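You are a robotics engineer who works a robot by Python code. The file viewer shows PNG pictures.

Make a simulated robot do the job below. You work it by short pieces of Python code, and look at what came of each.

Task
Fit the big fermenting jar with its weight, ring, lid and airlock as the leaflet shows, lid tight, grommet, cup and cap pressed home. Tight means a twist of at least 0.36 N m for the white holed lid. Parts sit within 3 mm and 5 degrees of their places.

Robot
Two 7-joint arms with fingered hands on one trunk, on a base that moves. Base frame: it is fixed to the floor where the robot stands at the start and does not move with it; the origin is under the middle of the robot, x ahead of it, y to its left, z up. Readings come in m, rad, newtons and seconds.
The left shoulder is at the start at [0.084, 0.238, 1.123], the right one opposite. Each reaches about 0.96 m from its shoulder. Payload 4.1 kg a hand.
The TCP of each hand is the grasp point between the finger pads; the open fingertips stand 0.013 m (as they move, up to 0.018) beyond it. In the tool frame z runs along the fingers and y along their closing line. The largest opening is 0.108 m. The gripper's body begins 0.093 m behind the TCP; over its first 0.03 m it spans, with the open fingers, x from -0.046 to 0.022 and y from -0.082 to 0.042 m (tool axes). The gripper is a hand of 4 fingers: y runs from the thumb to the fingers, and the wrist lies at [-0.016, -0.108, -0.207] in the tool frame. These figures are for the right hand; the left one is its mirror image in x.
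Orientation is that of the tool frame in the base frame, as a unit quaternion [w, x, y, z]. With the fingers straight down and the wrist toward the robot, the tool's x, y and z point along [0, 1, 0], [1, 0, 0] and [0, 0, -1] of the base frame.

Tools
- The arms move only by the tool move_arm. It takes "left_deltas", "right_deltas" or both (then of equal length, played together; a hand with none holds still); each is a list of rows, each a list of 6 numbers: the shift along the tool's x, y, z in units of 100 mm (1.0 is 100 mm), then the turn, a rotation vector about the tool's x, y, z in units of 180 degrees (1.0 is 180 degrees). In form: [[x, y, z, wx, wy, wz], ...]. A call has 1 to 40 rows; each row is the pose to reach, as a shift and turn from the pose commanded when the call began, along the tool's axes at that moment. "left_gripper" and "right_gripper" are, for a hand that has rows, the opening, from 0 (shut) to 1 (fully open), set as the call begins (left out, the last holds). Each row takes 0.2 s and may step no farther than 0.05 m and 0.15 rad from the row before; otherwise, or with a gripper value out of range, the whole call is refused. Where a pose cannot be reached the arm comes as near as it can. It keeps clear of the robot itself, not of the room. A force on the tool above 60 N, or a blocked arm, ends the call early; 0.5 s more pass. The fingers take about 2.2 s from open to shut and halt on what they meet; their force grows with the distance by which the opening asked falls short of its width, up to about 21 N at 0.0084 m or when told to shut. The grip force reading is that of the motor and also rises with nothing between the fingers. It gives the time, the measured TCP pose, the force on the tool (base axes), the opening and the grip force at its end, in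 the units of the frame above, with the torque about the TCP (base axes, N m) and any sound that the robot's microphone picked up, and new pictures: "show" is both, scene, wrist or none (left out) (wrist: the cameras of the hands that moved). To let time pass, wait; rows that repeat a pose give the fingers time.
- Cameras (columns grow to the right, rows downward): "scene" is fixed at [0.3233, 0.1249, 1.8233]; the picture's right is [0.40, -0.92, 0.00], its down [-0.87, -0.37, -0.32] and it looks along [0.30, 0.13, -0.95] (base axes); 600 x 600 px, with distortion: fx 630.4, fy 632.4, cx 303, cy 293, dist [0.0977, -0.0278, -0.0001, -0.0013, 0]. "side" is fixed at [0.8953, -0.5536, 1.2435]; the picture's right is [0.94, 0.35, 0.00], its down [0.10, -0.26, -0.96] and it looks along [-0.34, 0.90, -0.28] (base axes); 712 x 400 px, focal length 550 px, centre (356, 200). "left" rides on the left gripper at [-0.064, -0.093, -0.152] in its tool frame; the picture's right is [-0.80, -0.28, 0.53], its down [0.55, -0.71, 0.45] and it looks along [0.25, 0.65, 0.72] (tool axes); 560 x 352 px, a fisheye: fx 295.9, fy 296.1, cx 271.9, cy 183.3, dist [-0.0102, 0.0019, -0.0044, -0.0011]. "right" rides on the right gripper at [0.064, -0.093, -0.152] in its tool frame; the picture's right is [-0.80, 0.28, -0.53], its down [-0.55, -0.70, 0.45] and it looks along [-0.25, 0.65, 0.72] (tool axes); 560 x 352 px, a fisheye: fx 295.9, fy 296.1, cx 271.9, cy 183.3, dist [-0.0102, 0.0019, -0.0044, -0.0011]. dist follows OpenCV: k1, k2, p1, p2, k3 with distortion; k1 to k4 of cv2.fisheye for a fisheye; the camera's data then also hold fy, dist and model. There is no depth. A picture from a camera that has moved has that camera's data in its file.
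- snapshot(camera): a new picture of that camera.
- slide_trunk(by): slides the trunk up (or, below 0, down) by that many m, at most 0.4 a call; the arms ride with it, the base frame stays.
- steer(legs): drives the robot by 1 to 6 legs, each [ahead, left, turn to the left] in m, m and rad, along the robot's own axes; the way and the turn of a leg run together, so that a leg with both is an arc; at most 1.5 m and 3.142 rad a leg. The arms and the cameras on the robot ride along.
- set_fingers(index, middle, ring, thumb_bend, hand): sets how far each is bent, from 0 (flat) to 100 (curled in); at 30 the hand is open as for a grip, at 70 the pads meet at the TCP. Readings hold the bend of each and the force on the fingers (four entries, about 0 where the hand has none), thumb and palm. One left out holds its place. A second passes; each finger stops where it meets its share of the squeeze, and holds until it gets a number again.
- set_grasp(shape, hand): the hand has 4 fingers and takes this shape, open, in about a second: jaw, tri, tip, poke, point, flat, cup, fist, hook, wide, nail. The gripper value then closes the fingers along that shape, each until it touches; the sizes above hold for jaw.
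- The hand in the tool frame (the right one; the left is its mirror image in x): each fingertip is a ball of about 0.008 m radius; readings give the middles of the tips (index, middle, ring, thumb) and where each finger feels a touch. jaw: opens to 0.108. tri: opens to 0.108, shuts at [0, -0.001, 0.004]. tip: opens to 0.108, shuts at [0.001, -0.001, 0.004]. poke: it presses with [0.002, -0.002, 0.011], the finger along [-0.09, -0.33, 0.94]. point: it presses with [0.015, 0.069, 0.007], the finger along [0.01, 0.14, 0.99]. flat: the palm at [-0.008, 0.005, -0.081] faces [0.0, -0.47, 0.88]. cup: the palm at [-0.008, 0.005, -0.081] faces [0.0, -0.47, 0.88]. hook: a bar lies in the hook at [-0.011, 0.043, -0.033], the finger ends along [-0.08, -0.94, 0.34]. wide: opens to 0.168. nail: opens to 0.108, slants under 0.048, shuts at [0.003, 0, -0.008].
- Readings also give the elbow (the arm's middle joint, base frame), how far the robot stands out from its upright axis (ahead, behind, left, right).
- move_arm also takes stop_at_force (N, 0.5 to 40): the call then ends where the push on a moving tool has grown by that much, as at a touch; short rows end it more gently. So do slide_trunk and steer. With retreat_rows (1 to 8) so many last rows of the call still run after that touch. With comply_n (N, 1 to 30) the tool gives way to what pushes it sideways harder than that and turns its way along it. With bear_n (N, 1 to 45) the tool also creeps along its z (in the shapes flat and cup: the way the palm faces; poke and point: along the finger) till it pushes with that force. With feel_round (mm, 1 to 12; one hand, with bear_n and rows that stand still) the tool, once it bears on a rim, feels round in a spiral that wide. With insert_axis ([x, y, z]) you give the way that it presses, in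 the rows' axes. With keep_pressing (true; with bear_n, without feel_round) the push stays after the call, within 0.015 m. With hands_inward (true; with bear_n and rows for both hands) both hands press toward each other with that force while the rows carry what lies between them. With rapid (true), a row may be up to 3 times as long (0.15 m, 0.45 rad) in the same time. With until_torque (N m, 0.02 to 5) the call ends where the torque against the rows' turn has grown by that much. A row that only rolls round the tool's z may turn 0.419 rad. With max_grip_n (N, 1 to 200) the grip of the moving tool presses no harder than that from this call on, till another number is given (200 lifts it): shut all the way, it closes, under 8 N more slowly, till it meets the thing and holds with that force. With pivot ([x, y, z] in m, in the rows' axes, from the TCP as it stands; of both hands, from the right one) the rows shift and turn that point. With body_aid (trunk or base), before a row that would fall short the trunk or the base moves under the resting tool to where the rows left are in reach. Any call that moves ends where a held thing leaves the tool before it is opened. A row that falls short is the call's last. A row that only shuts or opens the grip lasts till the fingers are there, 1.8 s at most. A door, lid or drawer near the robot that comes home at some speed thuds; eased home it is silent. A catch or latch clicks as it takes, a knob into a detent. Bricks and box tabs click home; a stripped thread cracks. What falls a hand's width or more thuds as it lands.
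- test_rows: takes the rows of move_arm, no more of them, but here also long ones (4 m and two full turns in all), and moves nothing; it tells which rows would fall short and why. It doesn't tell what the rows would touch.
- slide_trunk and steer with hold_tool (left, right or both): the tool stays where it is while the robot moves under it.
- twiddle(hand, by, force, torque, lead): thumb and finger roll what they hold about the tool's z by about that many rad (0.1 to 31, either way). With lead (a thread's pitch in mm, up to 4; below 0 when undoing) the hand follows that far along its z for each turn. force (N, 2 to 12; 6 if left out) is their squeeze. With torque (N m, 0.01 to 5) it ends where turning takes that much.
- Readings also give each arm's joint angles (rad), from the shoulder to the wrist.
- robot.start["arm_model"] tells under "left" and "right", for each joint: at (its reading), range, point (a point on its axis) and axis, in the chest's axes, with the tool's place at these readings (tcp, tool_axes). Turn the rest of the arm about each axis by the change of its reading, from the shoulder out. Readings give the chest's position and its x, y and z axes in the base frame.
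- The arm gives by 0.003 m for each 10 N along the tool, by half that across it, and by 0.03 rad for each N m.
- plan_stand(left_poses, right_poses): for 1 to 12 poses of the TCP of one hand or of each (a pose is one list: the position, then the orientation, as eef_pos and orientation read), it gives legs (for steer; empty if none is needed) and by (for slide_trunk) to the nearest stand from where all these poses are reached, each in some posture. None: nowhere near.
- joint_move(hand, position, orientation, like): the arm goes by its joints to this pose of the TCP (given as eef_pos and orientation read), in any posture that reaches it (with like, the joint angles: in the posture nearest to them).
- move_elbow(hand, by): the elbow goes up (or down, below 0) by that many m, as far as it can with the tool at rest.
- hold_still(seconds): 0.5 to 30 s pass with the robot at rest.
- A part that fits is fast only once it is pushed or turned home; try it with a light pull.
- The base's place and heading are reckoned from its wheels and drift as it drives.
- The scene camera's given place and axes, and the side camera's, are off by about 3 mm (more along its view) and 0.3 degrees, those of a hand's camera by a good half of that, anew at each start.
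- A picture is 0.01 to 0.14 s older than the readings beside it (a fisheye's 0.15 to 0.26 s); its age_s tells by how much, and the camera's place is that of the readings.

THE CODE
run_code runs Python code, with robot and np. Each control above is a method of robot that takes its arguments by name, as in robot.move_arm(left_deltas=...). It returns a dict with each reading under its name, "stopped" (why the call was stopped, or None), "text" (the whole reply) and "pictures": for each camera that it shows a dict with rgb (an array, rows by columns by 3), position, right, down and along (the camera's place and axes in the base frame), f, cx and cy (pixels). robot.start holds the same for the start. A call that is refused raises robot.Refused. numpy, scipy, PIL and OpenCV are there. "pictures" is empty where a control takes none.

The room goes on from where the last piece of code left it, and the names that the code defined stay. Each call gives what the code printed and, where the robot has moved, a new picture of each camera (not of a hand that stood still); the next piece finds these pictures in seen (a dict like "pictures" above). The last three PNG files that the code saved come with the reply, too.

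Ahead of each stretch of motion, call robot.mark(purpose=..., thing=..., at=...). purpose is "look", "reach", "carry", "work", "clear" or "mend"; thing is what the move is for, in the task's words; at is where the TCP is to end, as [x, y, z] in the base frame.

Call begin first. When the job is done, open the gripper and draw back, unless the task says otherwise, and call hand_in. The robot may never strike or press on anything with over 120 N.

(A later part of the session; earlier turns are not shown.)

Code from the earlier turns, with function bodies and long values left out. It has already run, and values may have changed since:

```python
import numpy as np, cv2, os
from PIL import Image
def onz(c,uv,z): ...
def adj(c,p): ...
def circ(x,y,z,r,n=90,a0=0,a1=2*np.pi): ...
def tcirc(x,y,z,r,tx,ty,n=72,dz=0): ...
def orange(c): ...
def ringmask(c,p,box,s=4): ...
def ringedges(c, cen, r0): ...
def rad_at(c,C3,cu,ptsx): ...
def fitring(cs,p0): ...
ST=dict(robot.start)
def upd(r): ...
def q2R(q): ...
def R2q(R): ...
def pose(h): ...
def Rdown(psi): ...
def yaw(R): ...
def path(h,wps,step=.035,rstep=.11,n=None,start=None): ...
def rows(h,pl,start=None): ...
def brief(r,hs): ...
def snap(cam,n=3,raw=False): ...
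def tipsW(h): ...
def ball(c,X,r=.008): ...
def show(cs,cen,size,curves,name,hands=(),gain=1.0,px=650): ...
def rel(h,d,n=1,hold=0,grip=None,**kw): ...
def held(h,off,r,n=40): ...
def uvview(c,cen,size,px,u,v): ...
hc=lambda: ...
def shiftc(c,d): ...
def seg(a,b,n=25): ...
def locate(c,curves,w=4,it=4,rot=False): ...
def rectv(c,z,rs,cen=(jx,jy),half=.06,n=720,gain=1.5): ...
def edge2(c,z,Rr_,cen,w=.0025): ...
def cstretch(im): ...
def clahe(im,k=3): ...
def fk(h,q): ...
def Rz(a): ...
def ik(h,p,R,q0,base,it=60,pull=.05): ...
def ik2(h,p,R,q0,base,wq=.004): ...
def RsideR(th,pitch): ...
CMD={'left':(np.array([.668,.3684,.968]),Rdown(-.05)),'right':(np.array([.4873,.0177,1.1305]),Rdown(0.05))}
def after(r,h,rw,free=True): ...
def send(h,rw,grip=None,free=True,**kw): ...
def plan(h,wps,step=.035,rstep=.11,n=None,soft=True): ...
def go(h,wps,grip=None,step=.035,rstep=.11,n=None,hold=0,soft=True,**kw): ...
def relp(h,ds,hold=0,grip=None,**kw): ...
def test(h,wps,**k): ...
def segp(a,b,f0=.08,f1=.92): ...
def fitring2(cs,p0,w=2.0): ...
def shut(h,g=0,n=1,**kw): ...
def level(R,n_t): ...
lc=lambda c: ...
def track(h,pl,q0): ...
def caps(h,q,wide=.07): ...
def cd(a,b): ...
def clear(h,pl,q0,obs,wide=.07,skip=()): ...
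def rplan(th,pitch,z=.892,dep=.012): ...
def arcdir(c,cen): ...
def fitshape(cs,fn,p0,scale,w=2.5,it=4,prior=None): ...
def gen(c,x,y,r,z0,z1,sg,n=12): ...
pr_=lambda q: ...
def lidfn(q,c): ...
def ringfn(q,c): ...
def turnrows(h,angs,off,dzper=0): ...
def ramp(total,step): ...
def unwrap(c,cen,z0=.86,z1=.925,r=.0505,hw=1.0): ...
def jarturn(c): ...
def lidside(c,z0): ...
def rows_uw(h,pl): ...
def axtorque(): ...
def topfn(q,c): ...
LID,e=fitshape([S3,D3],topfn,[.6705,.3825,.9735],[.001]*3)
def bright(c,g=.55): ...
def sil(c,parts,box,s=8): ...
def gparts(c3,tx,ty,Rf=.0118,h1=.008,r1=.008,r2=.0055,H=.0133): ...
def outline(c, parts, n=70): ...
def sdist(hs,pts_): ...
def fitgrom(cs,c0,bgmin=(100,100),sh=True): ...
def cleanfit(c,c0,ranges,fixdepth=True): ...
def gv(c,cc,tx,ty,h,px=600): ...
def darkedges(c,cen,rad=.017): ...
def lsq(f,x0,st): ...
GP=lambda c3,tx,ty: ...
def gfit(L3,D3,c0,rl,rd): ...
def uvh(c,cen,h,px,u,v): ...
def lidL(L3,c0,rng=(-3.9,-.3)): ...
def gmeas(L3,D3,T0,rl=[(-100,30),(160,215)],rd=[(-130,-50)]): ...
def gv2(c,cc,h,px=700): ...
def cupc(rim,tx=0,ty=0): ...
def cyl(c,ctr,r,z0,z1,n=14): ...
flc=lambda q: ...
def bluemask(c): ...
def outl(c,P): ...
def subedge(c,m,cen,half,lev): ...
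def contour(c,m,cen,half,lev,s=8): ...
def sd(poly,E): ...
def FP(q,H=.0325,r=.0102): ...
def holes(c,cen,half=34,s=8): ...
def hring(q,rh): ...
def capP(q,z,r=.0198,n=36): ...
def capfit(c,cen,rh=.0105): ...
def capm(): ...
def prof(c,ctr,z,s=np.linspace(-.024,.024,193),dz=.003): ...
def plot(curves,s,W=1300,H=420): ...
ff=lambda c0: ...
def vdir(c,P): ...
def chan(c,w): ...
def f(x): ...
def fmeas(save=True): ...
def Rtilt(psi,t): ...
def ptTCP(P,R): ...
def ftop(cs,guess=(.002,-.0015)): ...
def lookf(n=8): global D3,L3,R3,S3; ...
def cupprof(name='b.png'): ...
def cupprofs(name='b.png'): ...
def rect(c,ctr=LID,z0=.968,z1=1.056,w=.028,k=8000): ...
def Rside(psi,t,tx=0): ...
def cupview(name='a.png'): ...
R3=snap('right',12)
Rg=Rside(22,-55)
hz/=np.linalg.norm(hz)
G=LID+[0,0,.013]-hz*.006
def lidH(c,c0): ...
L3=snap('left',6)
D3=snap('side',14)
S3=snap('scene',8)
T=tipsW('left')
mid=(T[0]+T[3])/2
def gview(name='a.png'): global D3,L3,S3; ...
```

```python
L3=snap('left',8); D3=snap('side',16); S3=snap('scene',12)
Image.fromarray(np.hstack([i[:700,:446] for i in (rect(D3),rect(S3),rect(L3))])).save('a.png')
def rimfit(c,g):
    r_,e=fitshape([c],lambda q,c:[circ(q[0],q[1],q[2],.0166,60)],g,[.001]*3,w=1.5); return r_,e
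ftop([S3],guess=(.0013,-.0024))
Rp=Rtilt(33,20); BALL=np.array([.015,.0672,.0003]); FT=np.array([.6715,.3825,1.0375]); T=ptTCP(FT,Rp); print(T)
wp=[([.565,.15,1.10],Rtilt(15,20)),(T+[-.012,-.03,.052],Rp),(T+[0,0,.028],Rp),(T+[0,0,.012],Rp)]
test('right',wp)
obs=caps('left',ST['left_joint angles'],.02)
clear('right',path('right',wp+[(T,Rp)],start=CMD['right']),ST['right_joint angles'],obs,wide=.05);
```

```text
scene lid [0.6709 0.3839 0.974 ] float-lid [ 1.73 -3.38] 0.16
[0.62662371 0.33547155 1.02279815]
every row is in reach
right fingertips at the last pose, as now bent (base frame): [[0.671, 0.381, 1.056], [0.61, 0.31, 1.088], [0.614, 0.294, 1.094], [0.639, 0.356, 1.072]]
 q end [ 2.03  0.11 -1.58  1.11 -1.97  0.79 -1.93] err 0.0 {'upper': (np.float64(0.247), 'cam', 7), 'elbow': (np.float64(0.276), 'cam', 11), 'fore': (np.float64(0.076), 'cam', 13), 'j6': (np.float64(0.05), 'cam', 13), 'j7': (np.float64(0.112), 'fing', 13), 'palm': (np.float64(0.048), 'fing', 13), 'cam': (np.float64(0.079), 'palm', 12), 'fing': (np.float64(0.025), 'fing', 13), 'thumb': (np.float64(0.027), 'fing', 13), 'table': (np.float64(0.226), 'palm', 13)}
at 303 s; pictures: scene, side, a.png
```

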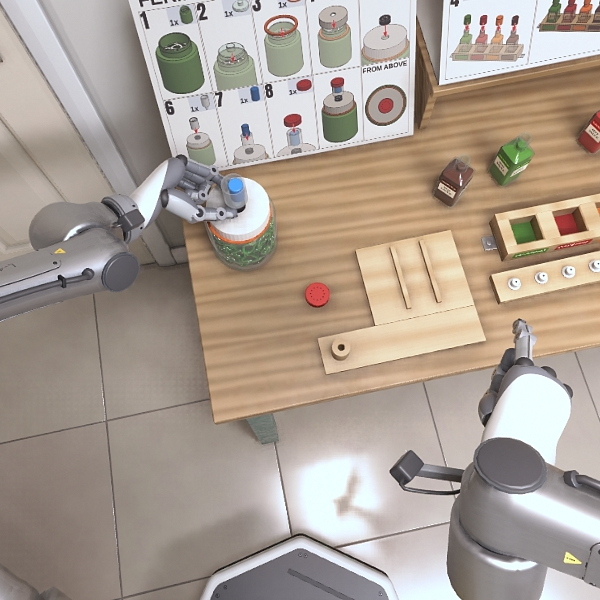

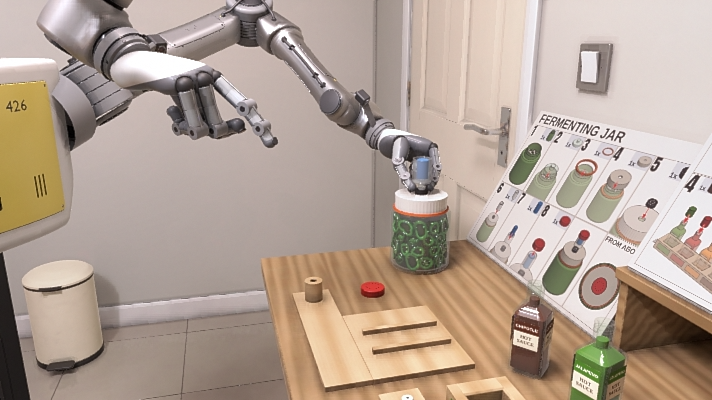

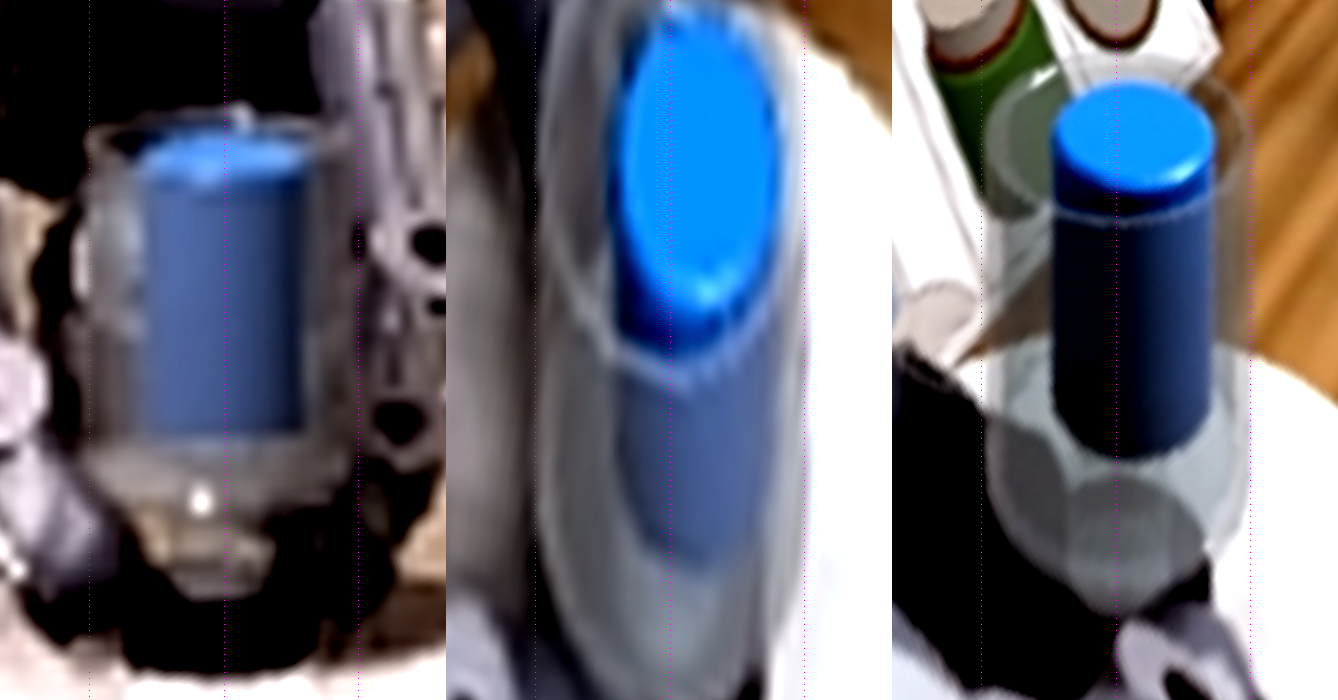

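```python
robot.mark(purpose='mend',thing='blue float',at=[0.6266,0.3355,1.023])
T2=T+[0,-.002,0]
wp=[([.565,.15,1.10],Rtilt(15,20)),(T2+[-.012,-.03,.052],Rp),(T2+[0,-.002,.028],Rp),(T2+[0,0,.009],Rp)]
r=go('right',wp,hold=2); brief(r,['left'])
def fview(name='a.png',n=6):
    global L3,D3,R3
    L3=snap('left',n); D3=snap('side',2*n); R3=snap('right',n)
    Image.fromarray(np.hstack([i[:600,:446] for i in (rect(D3,z0=.985,z1=1.062),rect(R3,z0=.985,z1=1.062),rect(L3,z0=.985,z1=1.062))])).save(name)
fview(); print('ball',tipsW('right')[0].round(4))
for c in (D3,R3,L3):
    d=LID[:2]-np.asarray(c['position'])[:2]; d/=np.linalg.norm(d); print(c['name'],np.round([d[1],-d[0]],3))
```

```text
t 306.1 stopped: None
right p [0.6282 0.333  1.03  ] yaw 32.8 z [ 0.286  0.183 -0.941] F [-0.4, -0.5, 0.5] T [0.02, 0.02, -0.01] w 0.0001 gf 0.2
  tips [[0.0156, 0.0665, 0.0004], [-0.0115, -0.0073, -0.0604], [-0.0268, -0.0101, -0.0683], [0.0106, 0.0342, -0.0287]] ff [0.0, 0.1, 0.0, 0.1, 0.0, 0.0] bend [28.0, 99.0, 100.0, 99.0]
  q [2.032, 0.129, -1.573, 1.131, -1.981, 0.801, -1.92] elbow [0.4221, -0.0875, 1.2831]
  > left_mean force: [-0.83, 1.39, 8.65]
  > left_touch: [[-0.0003, 0.0112, 0.0055], -, -, [0.0008, -0.012, 0.0077]]
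  > right_mean force: [0.29, 0.22, -0.18]
  > right joints allow a turn about the tool's z of: [0.698, -0.524]
  meas-cmd right [ 1.6 -0.5 -1.8] rot [-0.002  0.002 -0.004]
t 306.1 stopped: None
left p [0.6672 0.3925 0.9872] yaw 21.9 z [ 0.306 -0.76  -0.574] F [-0.3, 1.1, 8.9] T [-0.02, 0.0, -0.03] w 0.0159 gf 8.9
  tips [[-0.0008, 0.0153, 0.0035], [0.0086, -0.0027, -0.0629], [0.0264, -0.005, -0.0696], [-0.0005, -0.0162, 0.003]] ff [9.4, 0.0, 0.0, 0.0, 12.6, 0.1] bend [64.0, 100.0, 100.0, 64.0]
  q [2.002, 1.569, -2.388, 1.953, 2.257, 0.12, 0.768] elbow [0.2218, 0.5614, 1.2923]
  > left_mean force: [-0.83, 1.39, 8.65]
  > left_touch: [[-0.0003, 0.0112, 0.0055], -, -, [0.0008, -0.012, 0.0077]]
  > right_mean force: [0.29, 0.22, -0.18]
  > right joints allow a turn about the tool's z of: [0.698, -0.524]
ball [0.6725 0.3801 1.0522]
side [0.972 0.234]
right [ 0.353 -0.936]
left [-0.419 -0.908]
at 306 s; pictures: scene, right, side, a.png
```

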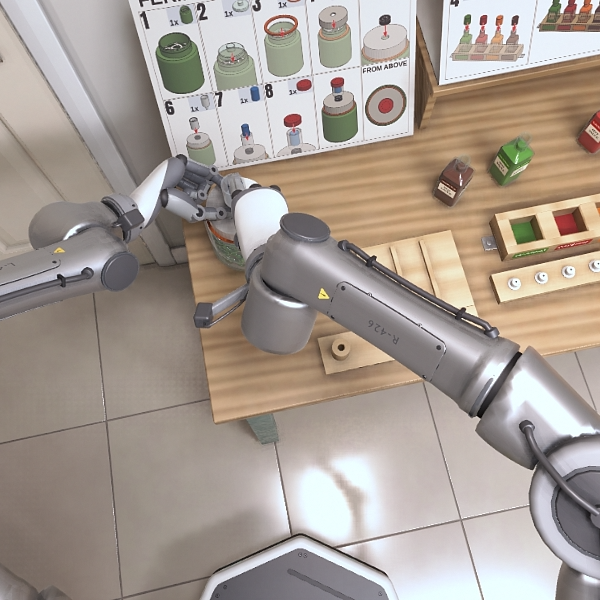

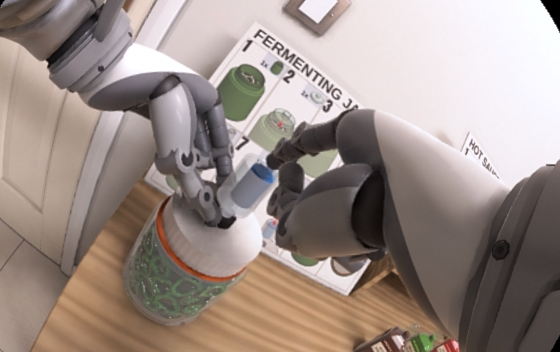

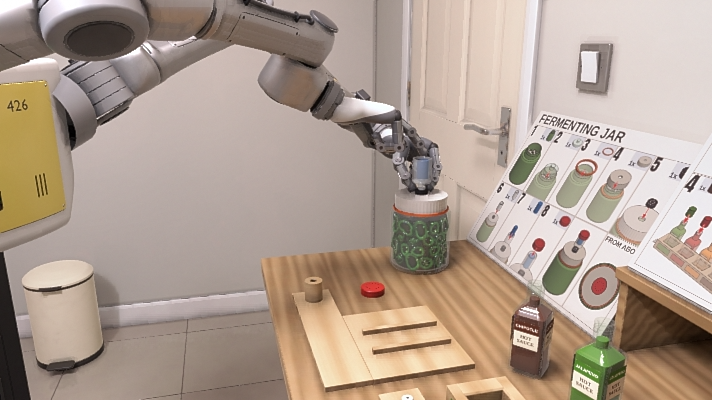

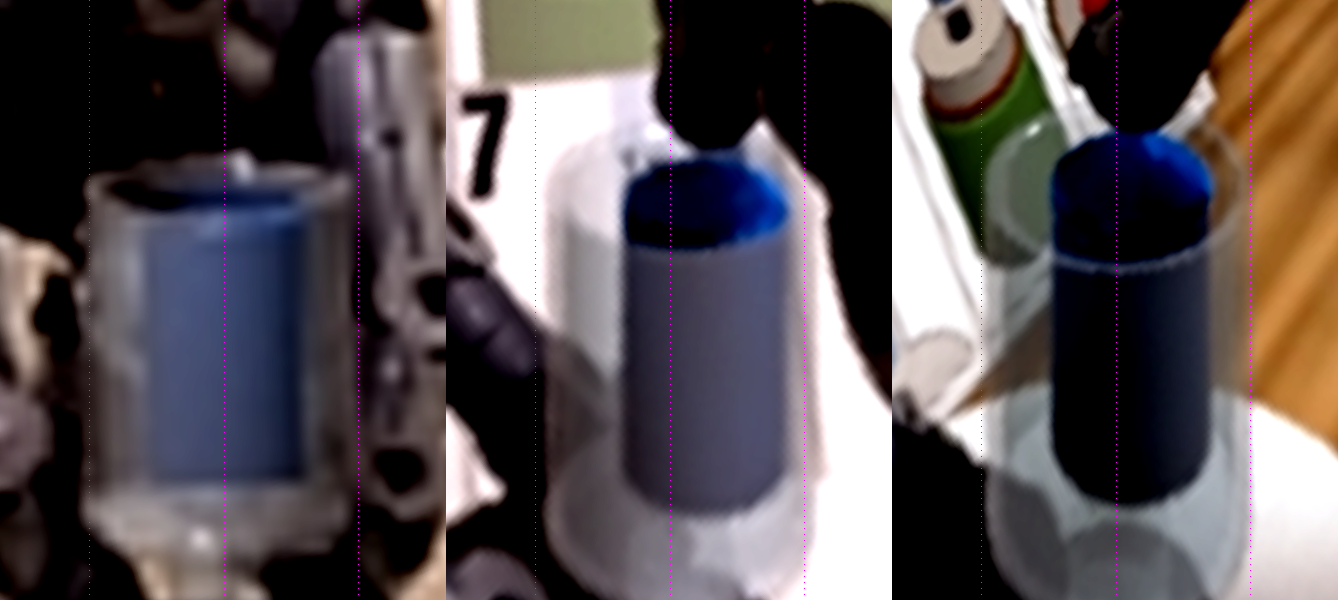

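```python
d0=np.array([-.0006,.0017,0])
r=relp('right',[d0*.7+[0,0,-.002],d0+[0,0,-.004],d0+[0,0,-.0055],d0+[0,0,-.0063],d0+[0,0,-.007]],hold=2,stop_at_force=2)
fview(); print('ball',tipsW('right')[0].round(4))
```

```text
t 307.7 stopped: None
right p [0.6254 0.334  1.0234] yaw 32.8 z [ 0.286  0.183 -0.941] F [-0.2, -0.3, 0.1] T [-0.02, -0.02, 0.03] w 0.0001 gf 0.1
  tips [[0.0156, 0.0665, 0.0004], [-0.0115, -0.0073, -0.0604], [-0.0268, -0.0101, -0.0683], [0.0106, 0.0342, -0.0287]] ff [0.0, 0.0, 0.0, 0.0, 0.0, 0.1] bend [28.0, 99.0, 100.0, 99.0]
  q [2.028, 0.122, -1.578, 1.136, -1.995, 0.801, -1.902] elbow [0.4205, -0.0889, 1.2807]
  > left_mean force: [-0.54, 0.95, 8.51]
  > left_touch: [[-0.0012, 0.0107, 0.0054], -, -, [0.001, -0.0123, 0.0071]]
  > right_mean force: [0.08, 0.29, 0.02]
  > right joints allow a turn about the tool's z of: [0.698, -0.524]
  meas-cmd right [-1.  -1.1 -0.9] rot [-0.002  0.001 -0.003]
ball [0.6697 0.3811 1.0456]
at 308 s; pictures: scene, right, side, a.png
```

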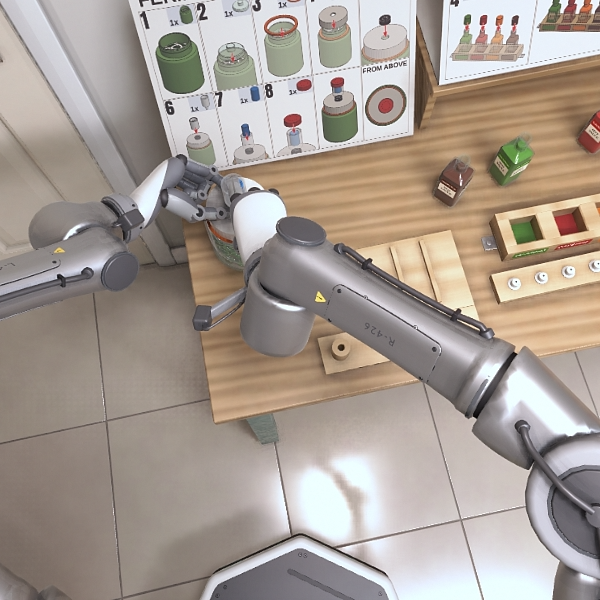

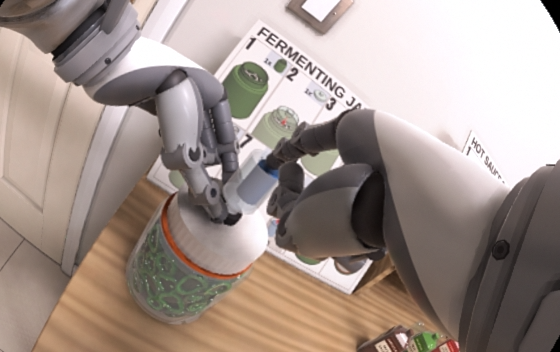

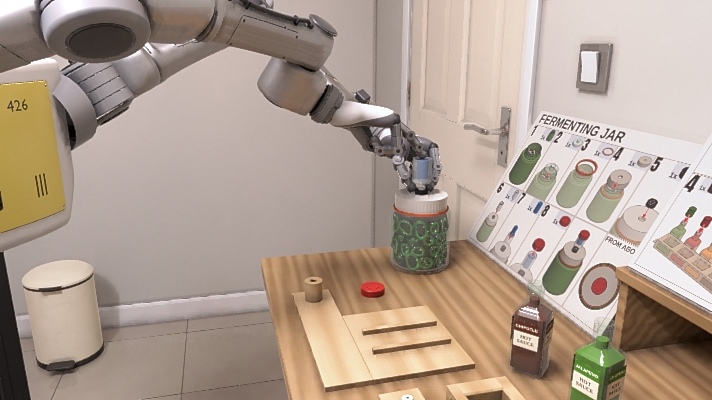

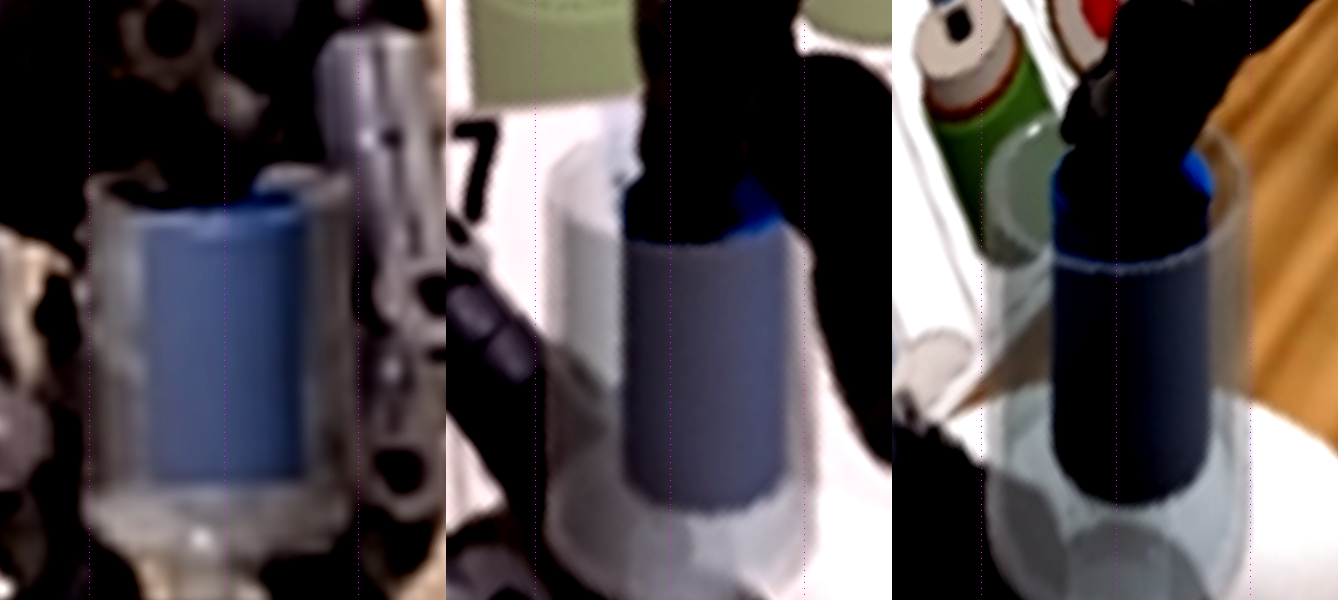

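```python
r=relp('right',[[0,0,-.001]],hold=2)
```

```text
t 308.4 stopped: None
right p [0.6256 0.3336 1.0236] yaw 32.9 z [ 0.288  0.184 -0.94 ] F [0.5, -0.3, 0.9] T [0.01, 0.0, 0.02] w 0.0001 gf 0.0
  tips [[0.0156, 0.0665, 0.0004], [-0.0115, -0.0073, -0.0604], [-0.0268, -0.0101, -0.0683], [0.0106, 0.0342, -0.0287]] ff [0.4, 0.0, 0.0, 0.0, 0.1, 0.0] bend [28.0, 99.0, 100.0, 99.0]
  q [2.028, 0.122, -1.578, 1.136, -1.997, 0.799, -1.899] elbow [0.4234, -0.0875, 1.2835]
  > left_mean force: [-0.28, 1.47, 9.08]
  > left_touch: [[-0.0009, 0.0111, 0.0063], -, -, [0.0007, -0.0115, 0.0062]]
  > right_mean force: [0.09, -0.1, 0.17]
  > right_touch: [[0.0153, 0.0655, 0.007], -, -, -]
  > right joints allow a turn about the tool's z of: [0.698, -0.524]
  meas-cmd right [-0.6 -1.2  0.5] rot [-0.001 -0.002 -0.001]
at 308 s; pictures: scene, side
```

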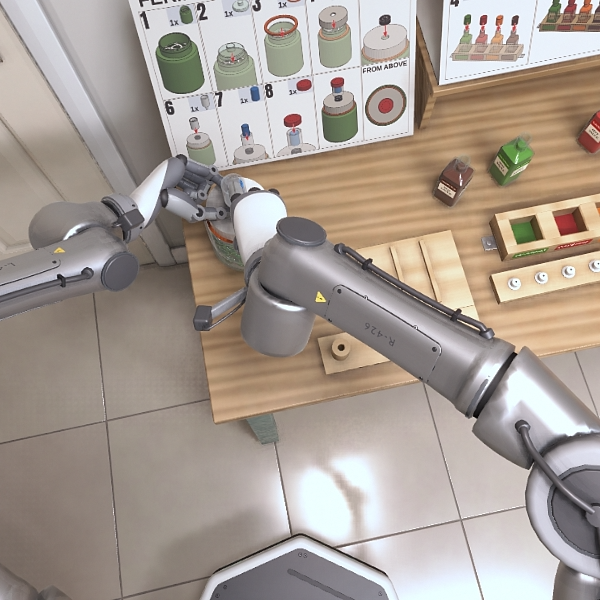

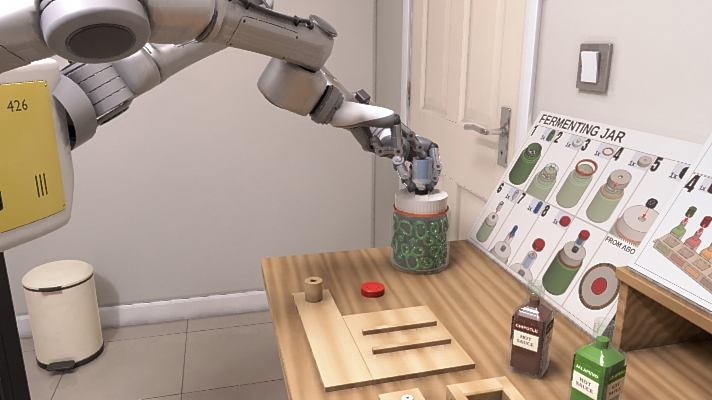

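```python
d=np.array([-.0013,.0025,0])
r=relp('right',[d*k+[0,0,-.0003] for k in (.2,.45,.7,.9,1)],hold=2)
fview(); print('ball',tipsW('right')[0].round(4))
```

```text
t 310.1 stopped: None
right p [0.6248 0.3375 1.0227] yaw 32.9 z [ 0.286  0.183 -0.941] F [-0.3, 0.5, -0.4] T [0.0, 0.01, 0.0] w 0.1036 gf 0.0
  tips [[0.0146, 0.0681, -0.0001], [-0.0115, -0.0073, -0.0604], [-0.0268, -0.0101, -0.0683], [0.0106, 0.0342, -0.0287]] ff [0.1, 0.0, 0.1, 0.0, 0.0, 0.0] bend [28.0, 99.0, 100.0, 99.0]
  q [2.03, 0.113, -1.578, 1.131, -1.997, 0.801, -1.899] elbow [0.4193, -0.0836, 1.2793]
  > left_mean force: [-0.65, 0.67, 8.77]
  > left_touch: [[-0.0015, 0.0106, 0.0061], -, -, [0.0003, -0.0113, 0.007]]
  > right_mean force: [-0.31, -0.05, 0.1]
  > right joints allow a turn about the tool's z of: [0.524, -0.524]
  meas-cmd right [ 0.1  0.5 -0.2] rot [-0.001  0.001 -0.001]
ball [0.6706 0.3845 1.0459]
at 310 s; pictures: scene, right, side, a.png
```

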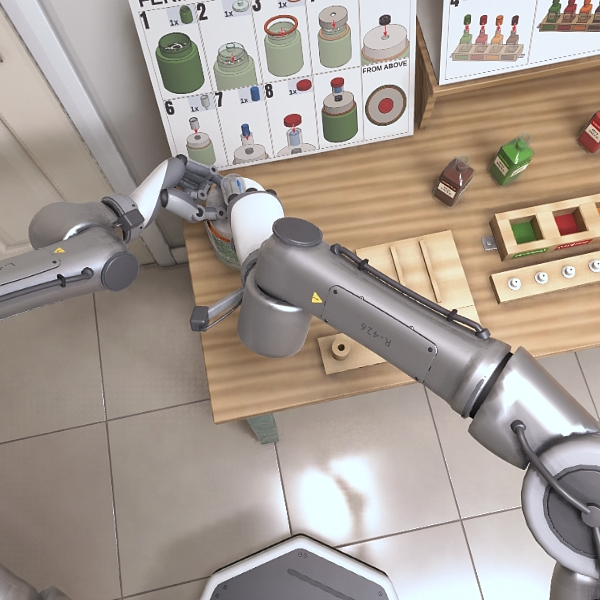

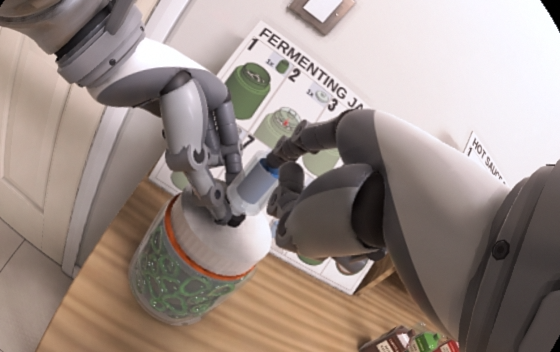

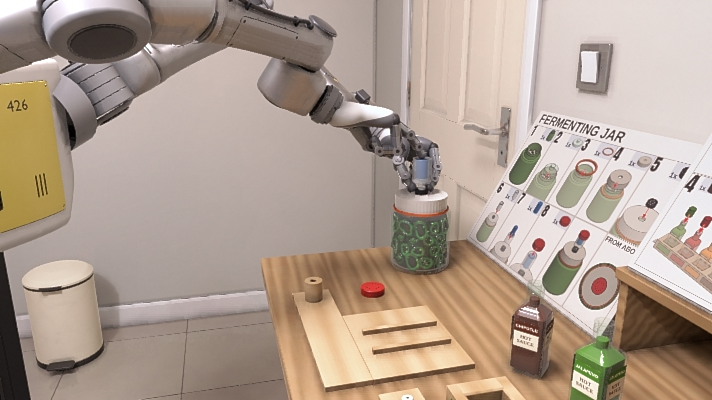

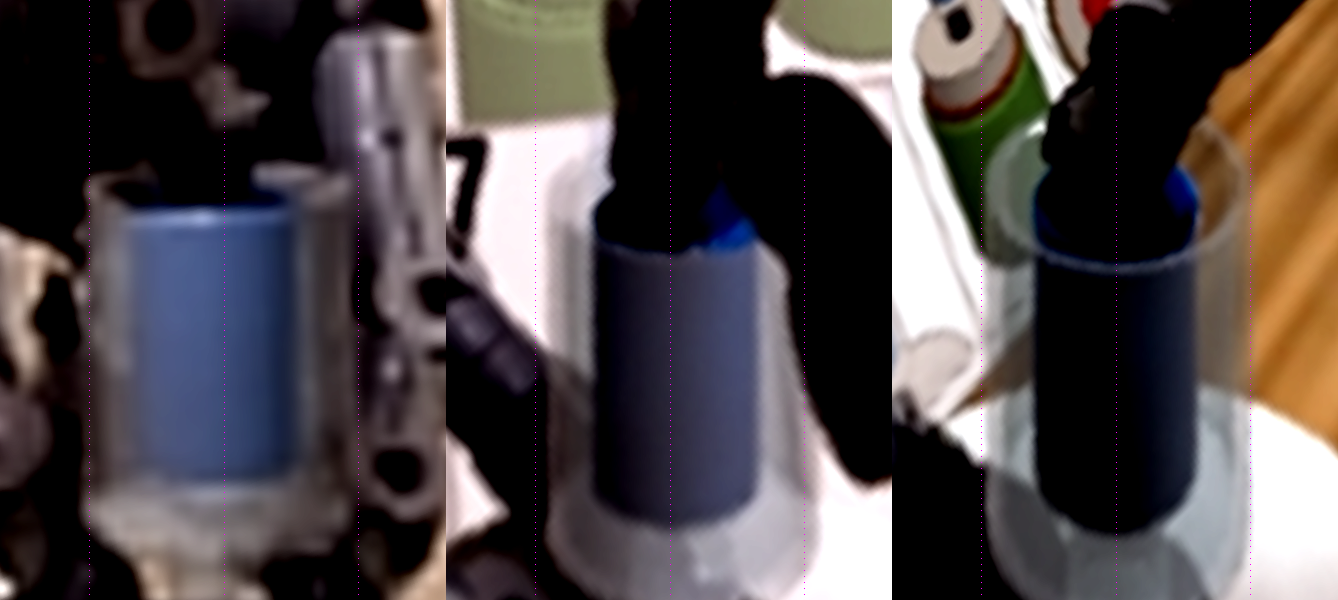

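```python
robot.mark(purpose='clear',thing='blue float',at=[0.53,-0.02,1.11])
r=relp('right',[[0,0,.002],[0,0,.007],[0,0,.016]])
r=go('right',[([.612,.30,1.07],Rtilt(30,20)),([.56,.13,1.105],Rside(8,4,20)),([.53,-.02,1.11],Rside(-5,6,20))])
robot.mark(purpose='clear',thing='grommet',at=[0.652,0.427,1.0])
r=relp('left',[[0,0,.002],[0,0,.004],[0,0,.005]],grip=.44)
gview()
```

```text
t 311.6 stopped: None
right p [0.6243 0.3364 1.0394] yaw 32.9 z [ 0.285  0.181 -0.941] F [-0.5, 0.5, 0.3] T [-0.01, -0.01, -0.02] w 0.1036 gf 0.0
  tips [[0.0146, 0.0681, -0.0001], [-0.0115, -0.0073, -0.0604], [-0.0268, -0.0101, -0.0683], [0.0106, 0.0342, -0.0287]] ff [0.1, 0.1, 0.0, 0.1, 0.0, 0.1] bend [28.0, 99.0, 100.0, 99.0]
  q [2.044, 0.126, -1.562, 1.121, -1.963, 0.81, -1.936] elbow [0.4221, -0.0873, 1.2878]
  > left_touch: [[-0.0008, 0.0105, 0.0062], -, -, [0.0015, -0.0122, 0.0071]]
  > right joints allow a turn about the tool's z of: [0.524, -0.524]
  meas-cmd right [-0.4 -0.7  0.5] rot [-0.003  0.002 -0.001]
t 314.9 stopped: None
right p [ 0.5292 -0.0203  1.1084] yaw -7.1 z [ 0.351  0.072 -0.934] F [0.8, -0.2, 0.2] T [-0.04, 0.0, -0.02] w 0.1036 gf 0.0
  tips [[0.0146, 0.0681, -0.0001], [-0.0115, -0.0073, -0.0604], [-0.0268, -0.0101, -0.0683], [0.0106, 0.0342, -0.0287]] ff [0.0, 0.1, 0.0, 0.0, 0.0, 0.1] bend [28.0, 99.0, 100.0, 99.0]
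  q [2.269, 0.864, -1.662, 2.154, -1.95, 1.356, -1.133] elbow [0.3493, -0.3323, 1.4166]
  > left_touch: [[-0.0011, 0.011, 0.006], -, -, [0.001, -0.0123, 0.0071]]
  > right joints allow a turn about the tool's z of: [5.061, -1.047]
  meas-cmd right [-0.8 -0.3 -1.6] rot [ 0.004 -0.002  0.003]
t 315.9 stopped: None
left p [0.6682 0.392  0.9892] yaw 21.9 z [ 0.303 -0.759 -0.577] F [0.7, 1.2, 2.0] T [-0.06, 0.06, -0.01] w 0.0279 gf 0.1
  tips [[-0.0014, 0.0219, 0.0043], [0.0087, -0.0028, -0.0612], [0.0268, -0.0063, -0.0679], [0.0006, -0.0199, 0.0029]] ff [0.1, 0.1, 0.0, 0.0, 2.0, 0.1] bend [59.0, 99.0, 100.0, 61.0]
  q [1.998, 1.571, -2.384, 1.951, 2.251, 0.112, 0.771] elbow [0.2212, 0.5612, 1.2912]
  > left_touch: [-, -, -, [0.0071, -0.0232, 0.0128]]
  > left joints allow a turn about the tool's z of: [0.0, -0.175]
  meas-cmd left [ 0.1  1.1 -0.2] rot [ 0.001  0.004 -0.001]
at 316 s; pictures: scene, right, left, side, a.png
```

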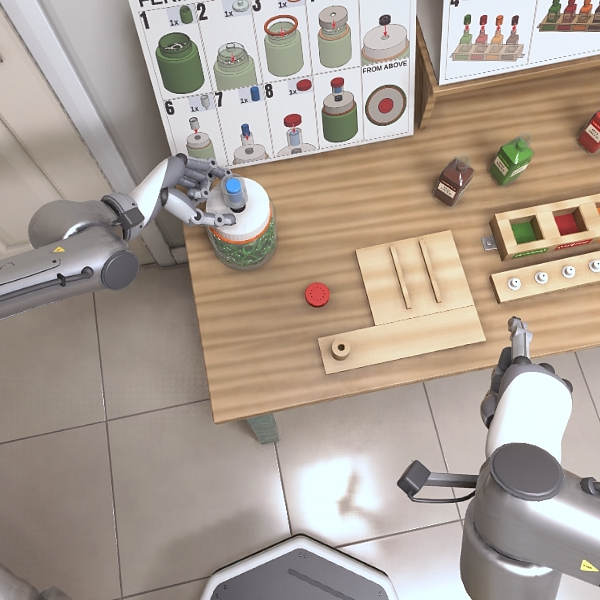

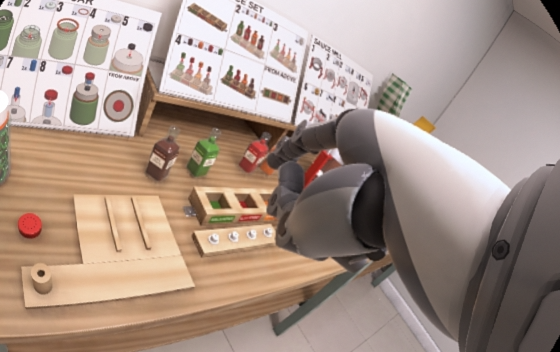

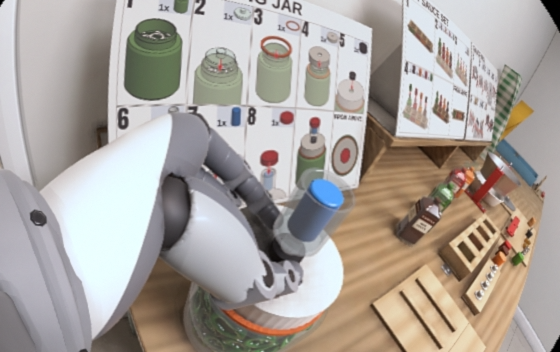

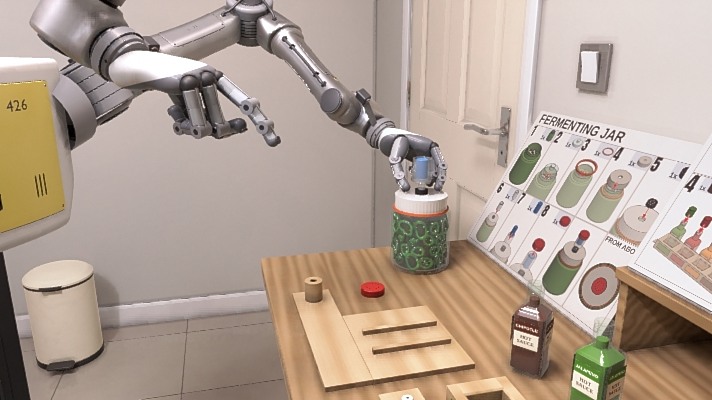

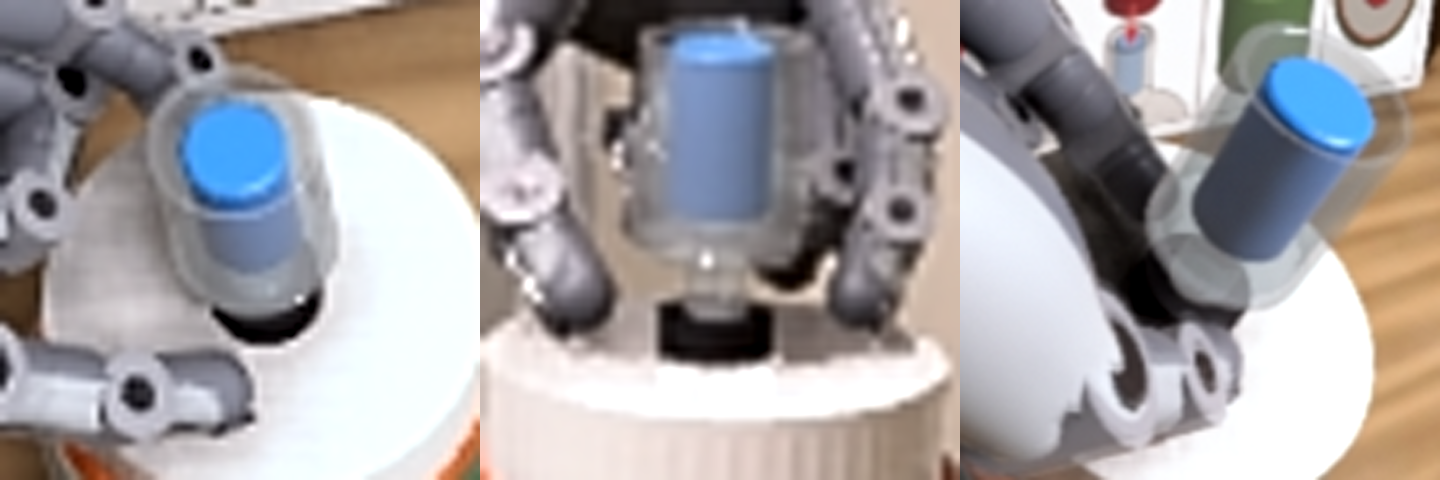

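```python
S3=snap('scene',10)
H,d=holes(S3,np.array([.632,.235,.8505]),20); C2=onz(S3,H.mean(0),.8505)[0]; print(len(H),C2.round(4))
r=relp('left',[[0,0,.002],-hz*.008+[0,0,.004],-hz*.022+[0,0,.009]],grip=.46)
robot.mark(purpose='reach',thing='red cap',at=[C2[0],C2[1],0.855])
wp=[(G-hz*.045+[0,0,.04],Rg),(G-hz*.035+[0,0,.085],Rside(0,-28)),([.655,.36,1.088],Rside(-18,-4)),([.642,.29,1.055],Rdown(-22)),(C2+[0,.005,.11],Rdown(-22)),(C2+[-.0005,0,.06],Rdown(-22)),(C2+[-.0005,0,.04],Rdown(-22))]
test('left',wp)
obs={'jar':(np.array([.671,.384,.86]),np.array([.671,.384,.925]),.056),'cup':(np.array([.671,.384,.99]),np.array([.671,.384,1.025]),.018)}
pl=path('left',wp,start=CMD['left']); clear('left',pl,ST['left_joint angles'],obs,wide=.035)
tp=np.array([[-.001,.033,.005],[.003,-.033,.003],[.01,.012,-.03]])
print(min(np.hypot(max(np.linalg.norm((p+R@t)[:2]-LID[:2])-.017,0),max((p+R@t)[2]-1.039,0)) for p,R in pl for t in tp))
```

```text
12 [0.6299 0.236  0.8505]
t 317.2 stopped: None
left p [0.6595 0.4136 0.9976] yaw 21.9 z [ 0.303 -0.759 -0.577] F [0.0, -0.1, -0.5] T [-0.01, 0.02, 0.03] w 0.052 gf 0.0
  tips [[-0.0006, 0.0327, 0.0045], [0.009, -0.0031, -0.0503], [0.0265, -0.0082, -0.0591], [0.0034, -0.0342, 0.003]] ff [0.1, 0.1, 0.0, 0.1, 0.0, 0.0] bend [51.0, 93.0, 95.0, 47.0]
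  q [1.918, 1.66, -2.257, 1.943, 2.162, 0.019, 0.808] elbow [0.1961, 0.5782, 1.2784]
  > left joints allow a turn about the tool's z of: [0.0, 0.0]
  meas-cmd left [-0.4  2.  -0.7] rot [ 0.001  0.003 -0.001]
every row is in reach
left fingertips at the last pose, as now bent (base frame): [[0.659, 0.224, 0.886], [0.628, 0.246, 0.941], [0.632, 0.264, 0.95], [0.598, 0.251, 0.887]]
 q end [ 1.69  1.29 -2.02  2.14  0.82 -0.59  1.27] err 0.0 {'jar': (np.float64(0.016), 'fing', 0), 'cup': (np.float64(0.013), 'fing', 0), 'table': (np.float64(0.101), 'palm', 20)}
0.03152897117837622
at 317 s; pictures: scene, left, side
```

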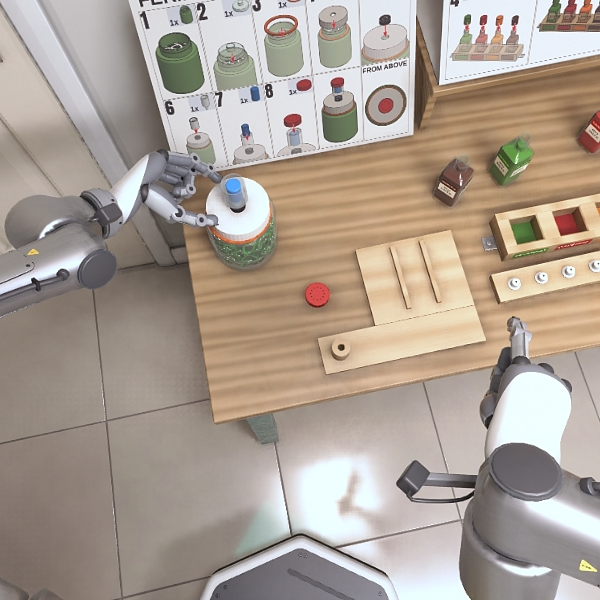

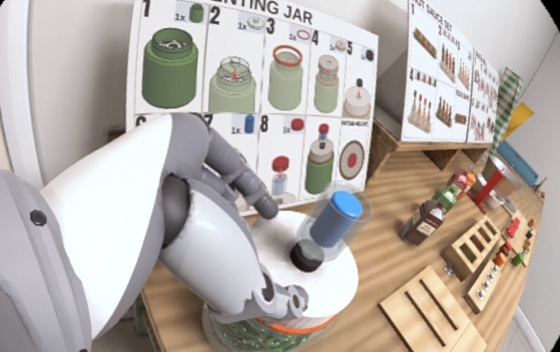

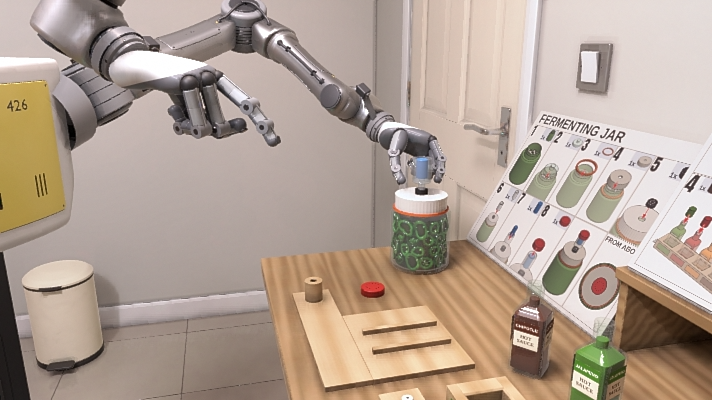

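```python
r=go('left',wp,hold=1)
r=upd(robot.set_grasp(shape='tri',hand='left')); brief(r,['left'])
L3=snap('left',6); D3=snap('side',8)
p,R=pose('left'); q,e,n=capfit(L3,C2,.0108); print('cap',q.round(4),round(e,2),n,'tool',(R.T@(q[:3]-p)).round(4))
show([D3,L3],C2+[0,0,.015],.07,[circ(*C2,.0198,30)],'a.png',['left'],px=600)
```

```text
t 322.1 stopped: None
left p [0.6299 0.2344 0.89  ] yaw -22.2 z [-0.003 -0.002 -1.   ] F [0.8, -0.7, 0.7] T [-0.02, 0.01, -0.02] w 0.0508 gf 0.0
  tips [[-0.0006, 0.0327, 0.0045], [0.009, -0.0031, -0.0503], [0.0265, -0.0082, -0.0591], [0.0018, -0.0331, 0.0027]] ff [0.1, 0.0, 0.0, 0.0, 0.0, 0.1] bend [51.0, 93.0, 95.0, 51.0]
  q [1.651, 1.295, -1.977, 2.142, 0.803, -0.611, 1.265] elbow [0.324, 0.5227, 1.2425]
  > left joints allow a turn about the tool's z of: [0.349, -2.793]
  meas-cmd left [ 0.5 -1.6 -0.5] rot [-0.002  0.003 -0.003]
t 323.0 stopped: None
left p [0.6283 0.2365 0.8897] yaw -22.2 z [-0.003 -0.002 -1.   ] F [0.8, 0.1, -0.2] T [-0.01, -0.01, -0.02] w 0.1014 gf 0.0
  tips [[-0.0089, 0.0613, 0.0041], [0.01, 0.0589, 0.0042], [0.0265, -0.0082, -0.0591], [0.0067, -0.0594, 0.0018]] ff [0.0, 0.0, 0.1, 0.1, 0.0, 0.0] bend [31.0, 33.0, 95.0, 32.0]
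  q [1.649, 1.297, -1.976, 2.145, 0.801, -0.613, 1.265] elbow [0.326, 0.5229, 1.2444]
cap [ 6.319e-01  2.358e-01  8.491e-01  2.600e-03  2.000e-04 -1.405e-01] 0.05 12 tool [0.0009 0.0037 0.0406]
at 323 s; pictures: scene, left, side, a.png
```

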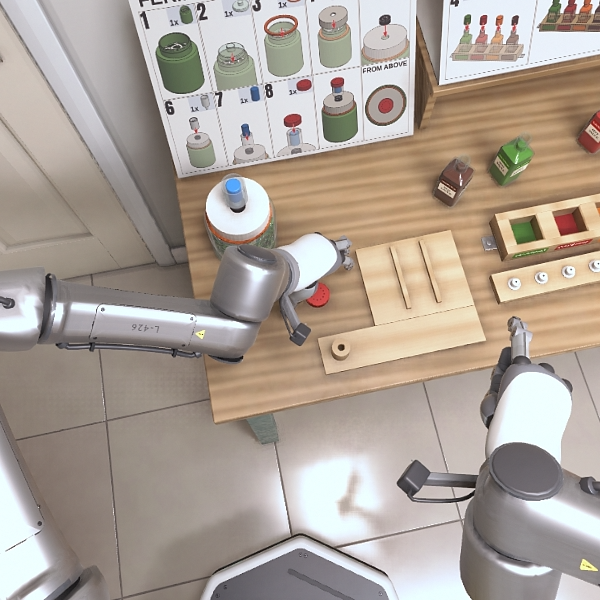

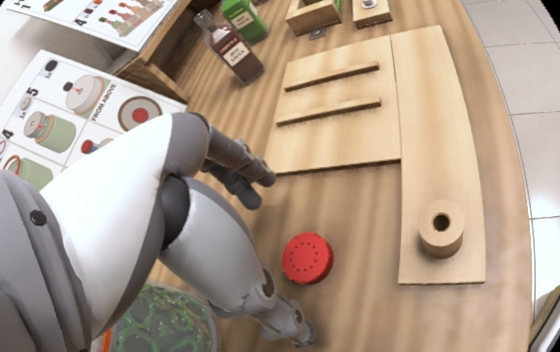

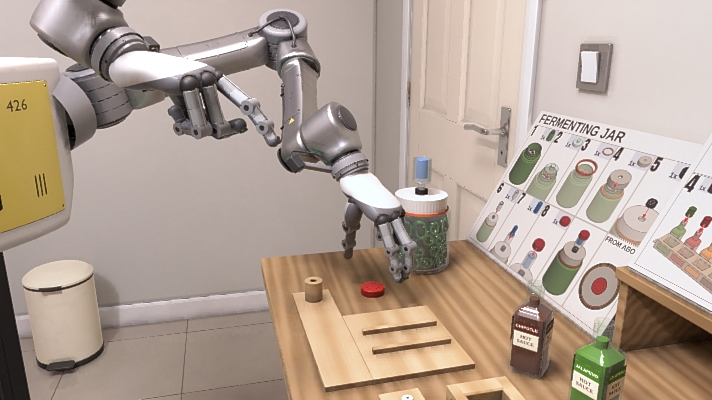

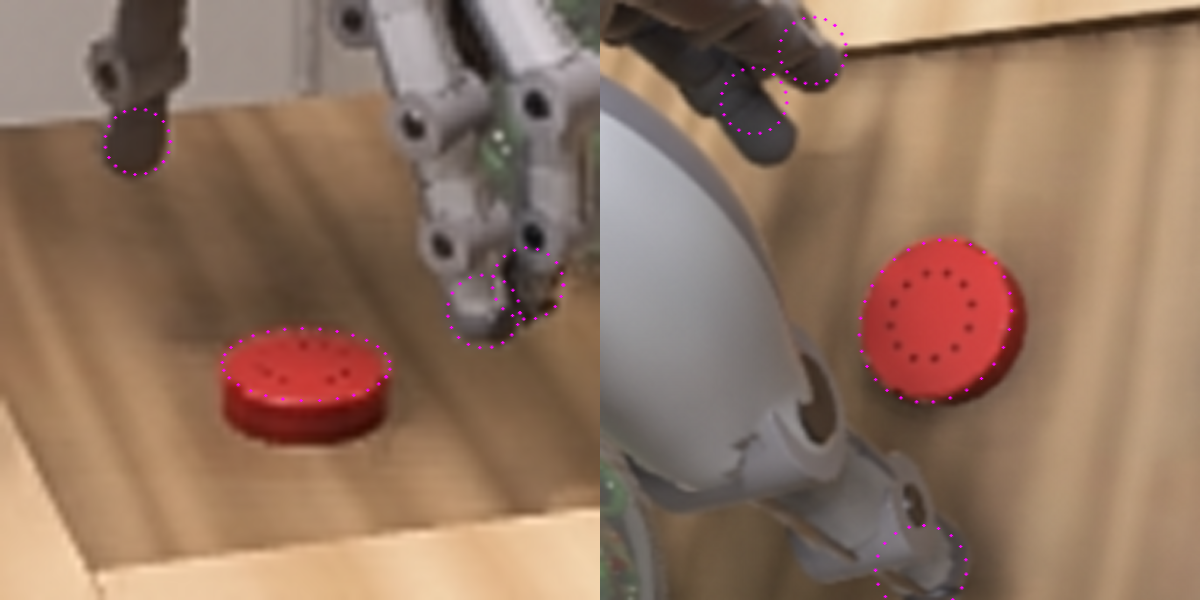

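```python
r=relp('left',[[.001,0,z] for z in (-.003,-.008,-.013,-.018,-.023,-.027,-.030)],grip=.44)
r=relp('left',[[0,0,-.002],[0,0,-.004],[0,0,-.0055],[0,0,-.007],[0,0,-.0085]],stop_at_force=2)
L3=snap('left',4); D3=snap('side',6)
p,R=pose('left'); q,e,n=capfit(L3,C2,.0108); print('cap',q.round(4),round(e,2),n,'tool',(R.T@(q[:3]-p)).round(4))
show([D3,L3],C2+[0,0,.003],.045,[],'a.png',['left'],px=600)
```

```text
t 325.6 stopped: None
left p [0.6294 0.2378 0.8604] yaw -22.2 z [-0.003 -0.002 -1.   ] F [-1.0, 0.6, -0.4] T [0.01, 0.0, 0.01] w 0.0472 gf 0.0
  tips [[-0.0092, 0.0307, 0.0041], [0.0094, 0.0314, 0.005], [0.0265, -0.0082, -0.0591], [0.0029, -0.032, 0.0034]] ff [0.0, 0.0, 0.1, 0.0, 0.1, 0.0] bend [53.0, 52.0, 95.0, 52.0]
  q [1.58, 1.272, -1.976, 2.112, 0.705, -0.592, 1.319] elbow [0.3323, 0.5218, 1.2256]
  > left joints allow a turn about the tool's z of: [0.524, -2.094]
  meas-cmd left [-1.1  2.2  0. ] rot [-0.002  0.002 -0.002]
t 327.2 stopped: stopped in row 5 (left hand): the force on the tool changed by as much as was asked; the commanded pose now lies on the row's line, as far along as the tool got
left p [0.6309 0.2365 0.8529] yaw -22.2 z [-0.003 -0.002 -1.   ] F [-0.4, 0.4, 0.3] T [0.01, 0.04, 0.0] w 0.0483 gf 0.1
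  tips [[-0.0092, 0.0307, 0.0041], [0.0094, 0.0317, 0.0035], [0.0265, -0.0082, -0.0591], [0.0029, -0.032, 0.0034]] ff [0.0, 0.0, 0.0, 0.1, 0.0, 0.0] bend [53.0, 53.0, 95.0, 52.0]
  q [1.557, 1.265, -1.967, 2.105, 0.684, -0.593, 1.33] elbow [0.3347, 0.5196, 1.219]
  > left joints allow a turn about the tool's z of: [0.524, -2.094]
  > stopped in row 5 (left hand): the force on the tool changed by as much as was asked; the commanded pose now lies on the row's line, as far along as the tool got
cap [ 6.321e-01  2.353e-01  8.492e-01  2.600e-03 -5.000e-04  3.830e-01] 0.05 12 tool [-0.0006  0.0016  0.0037]
at 327 s; pictures: scene, left, side, a.png
```

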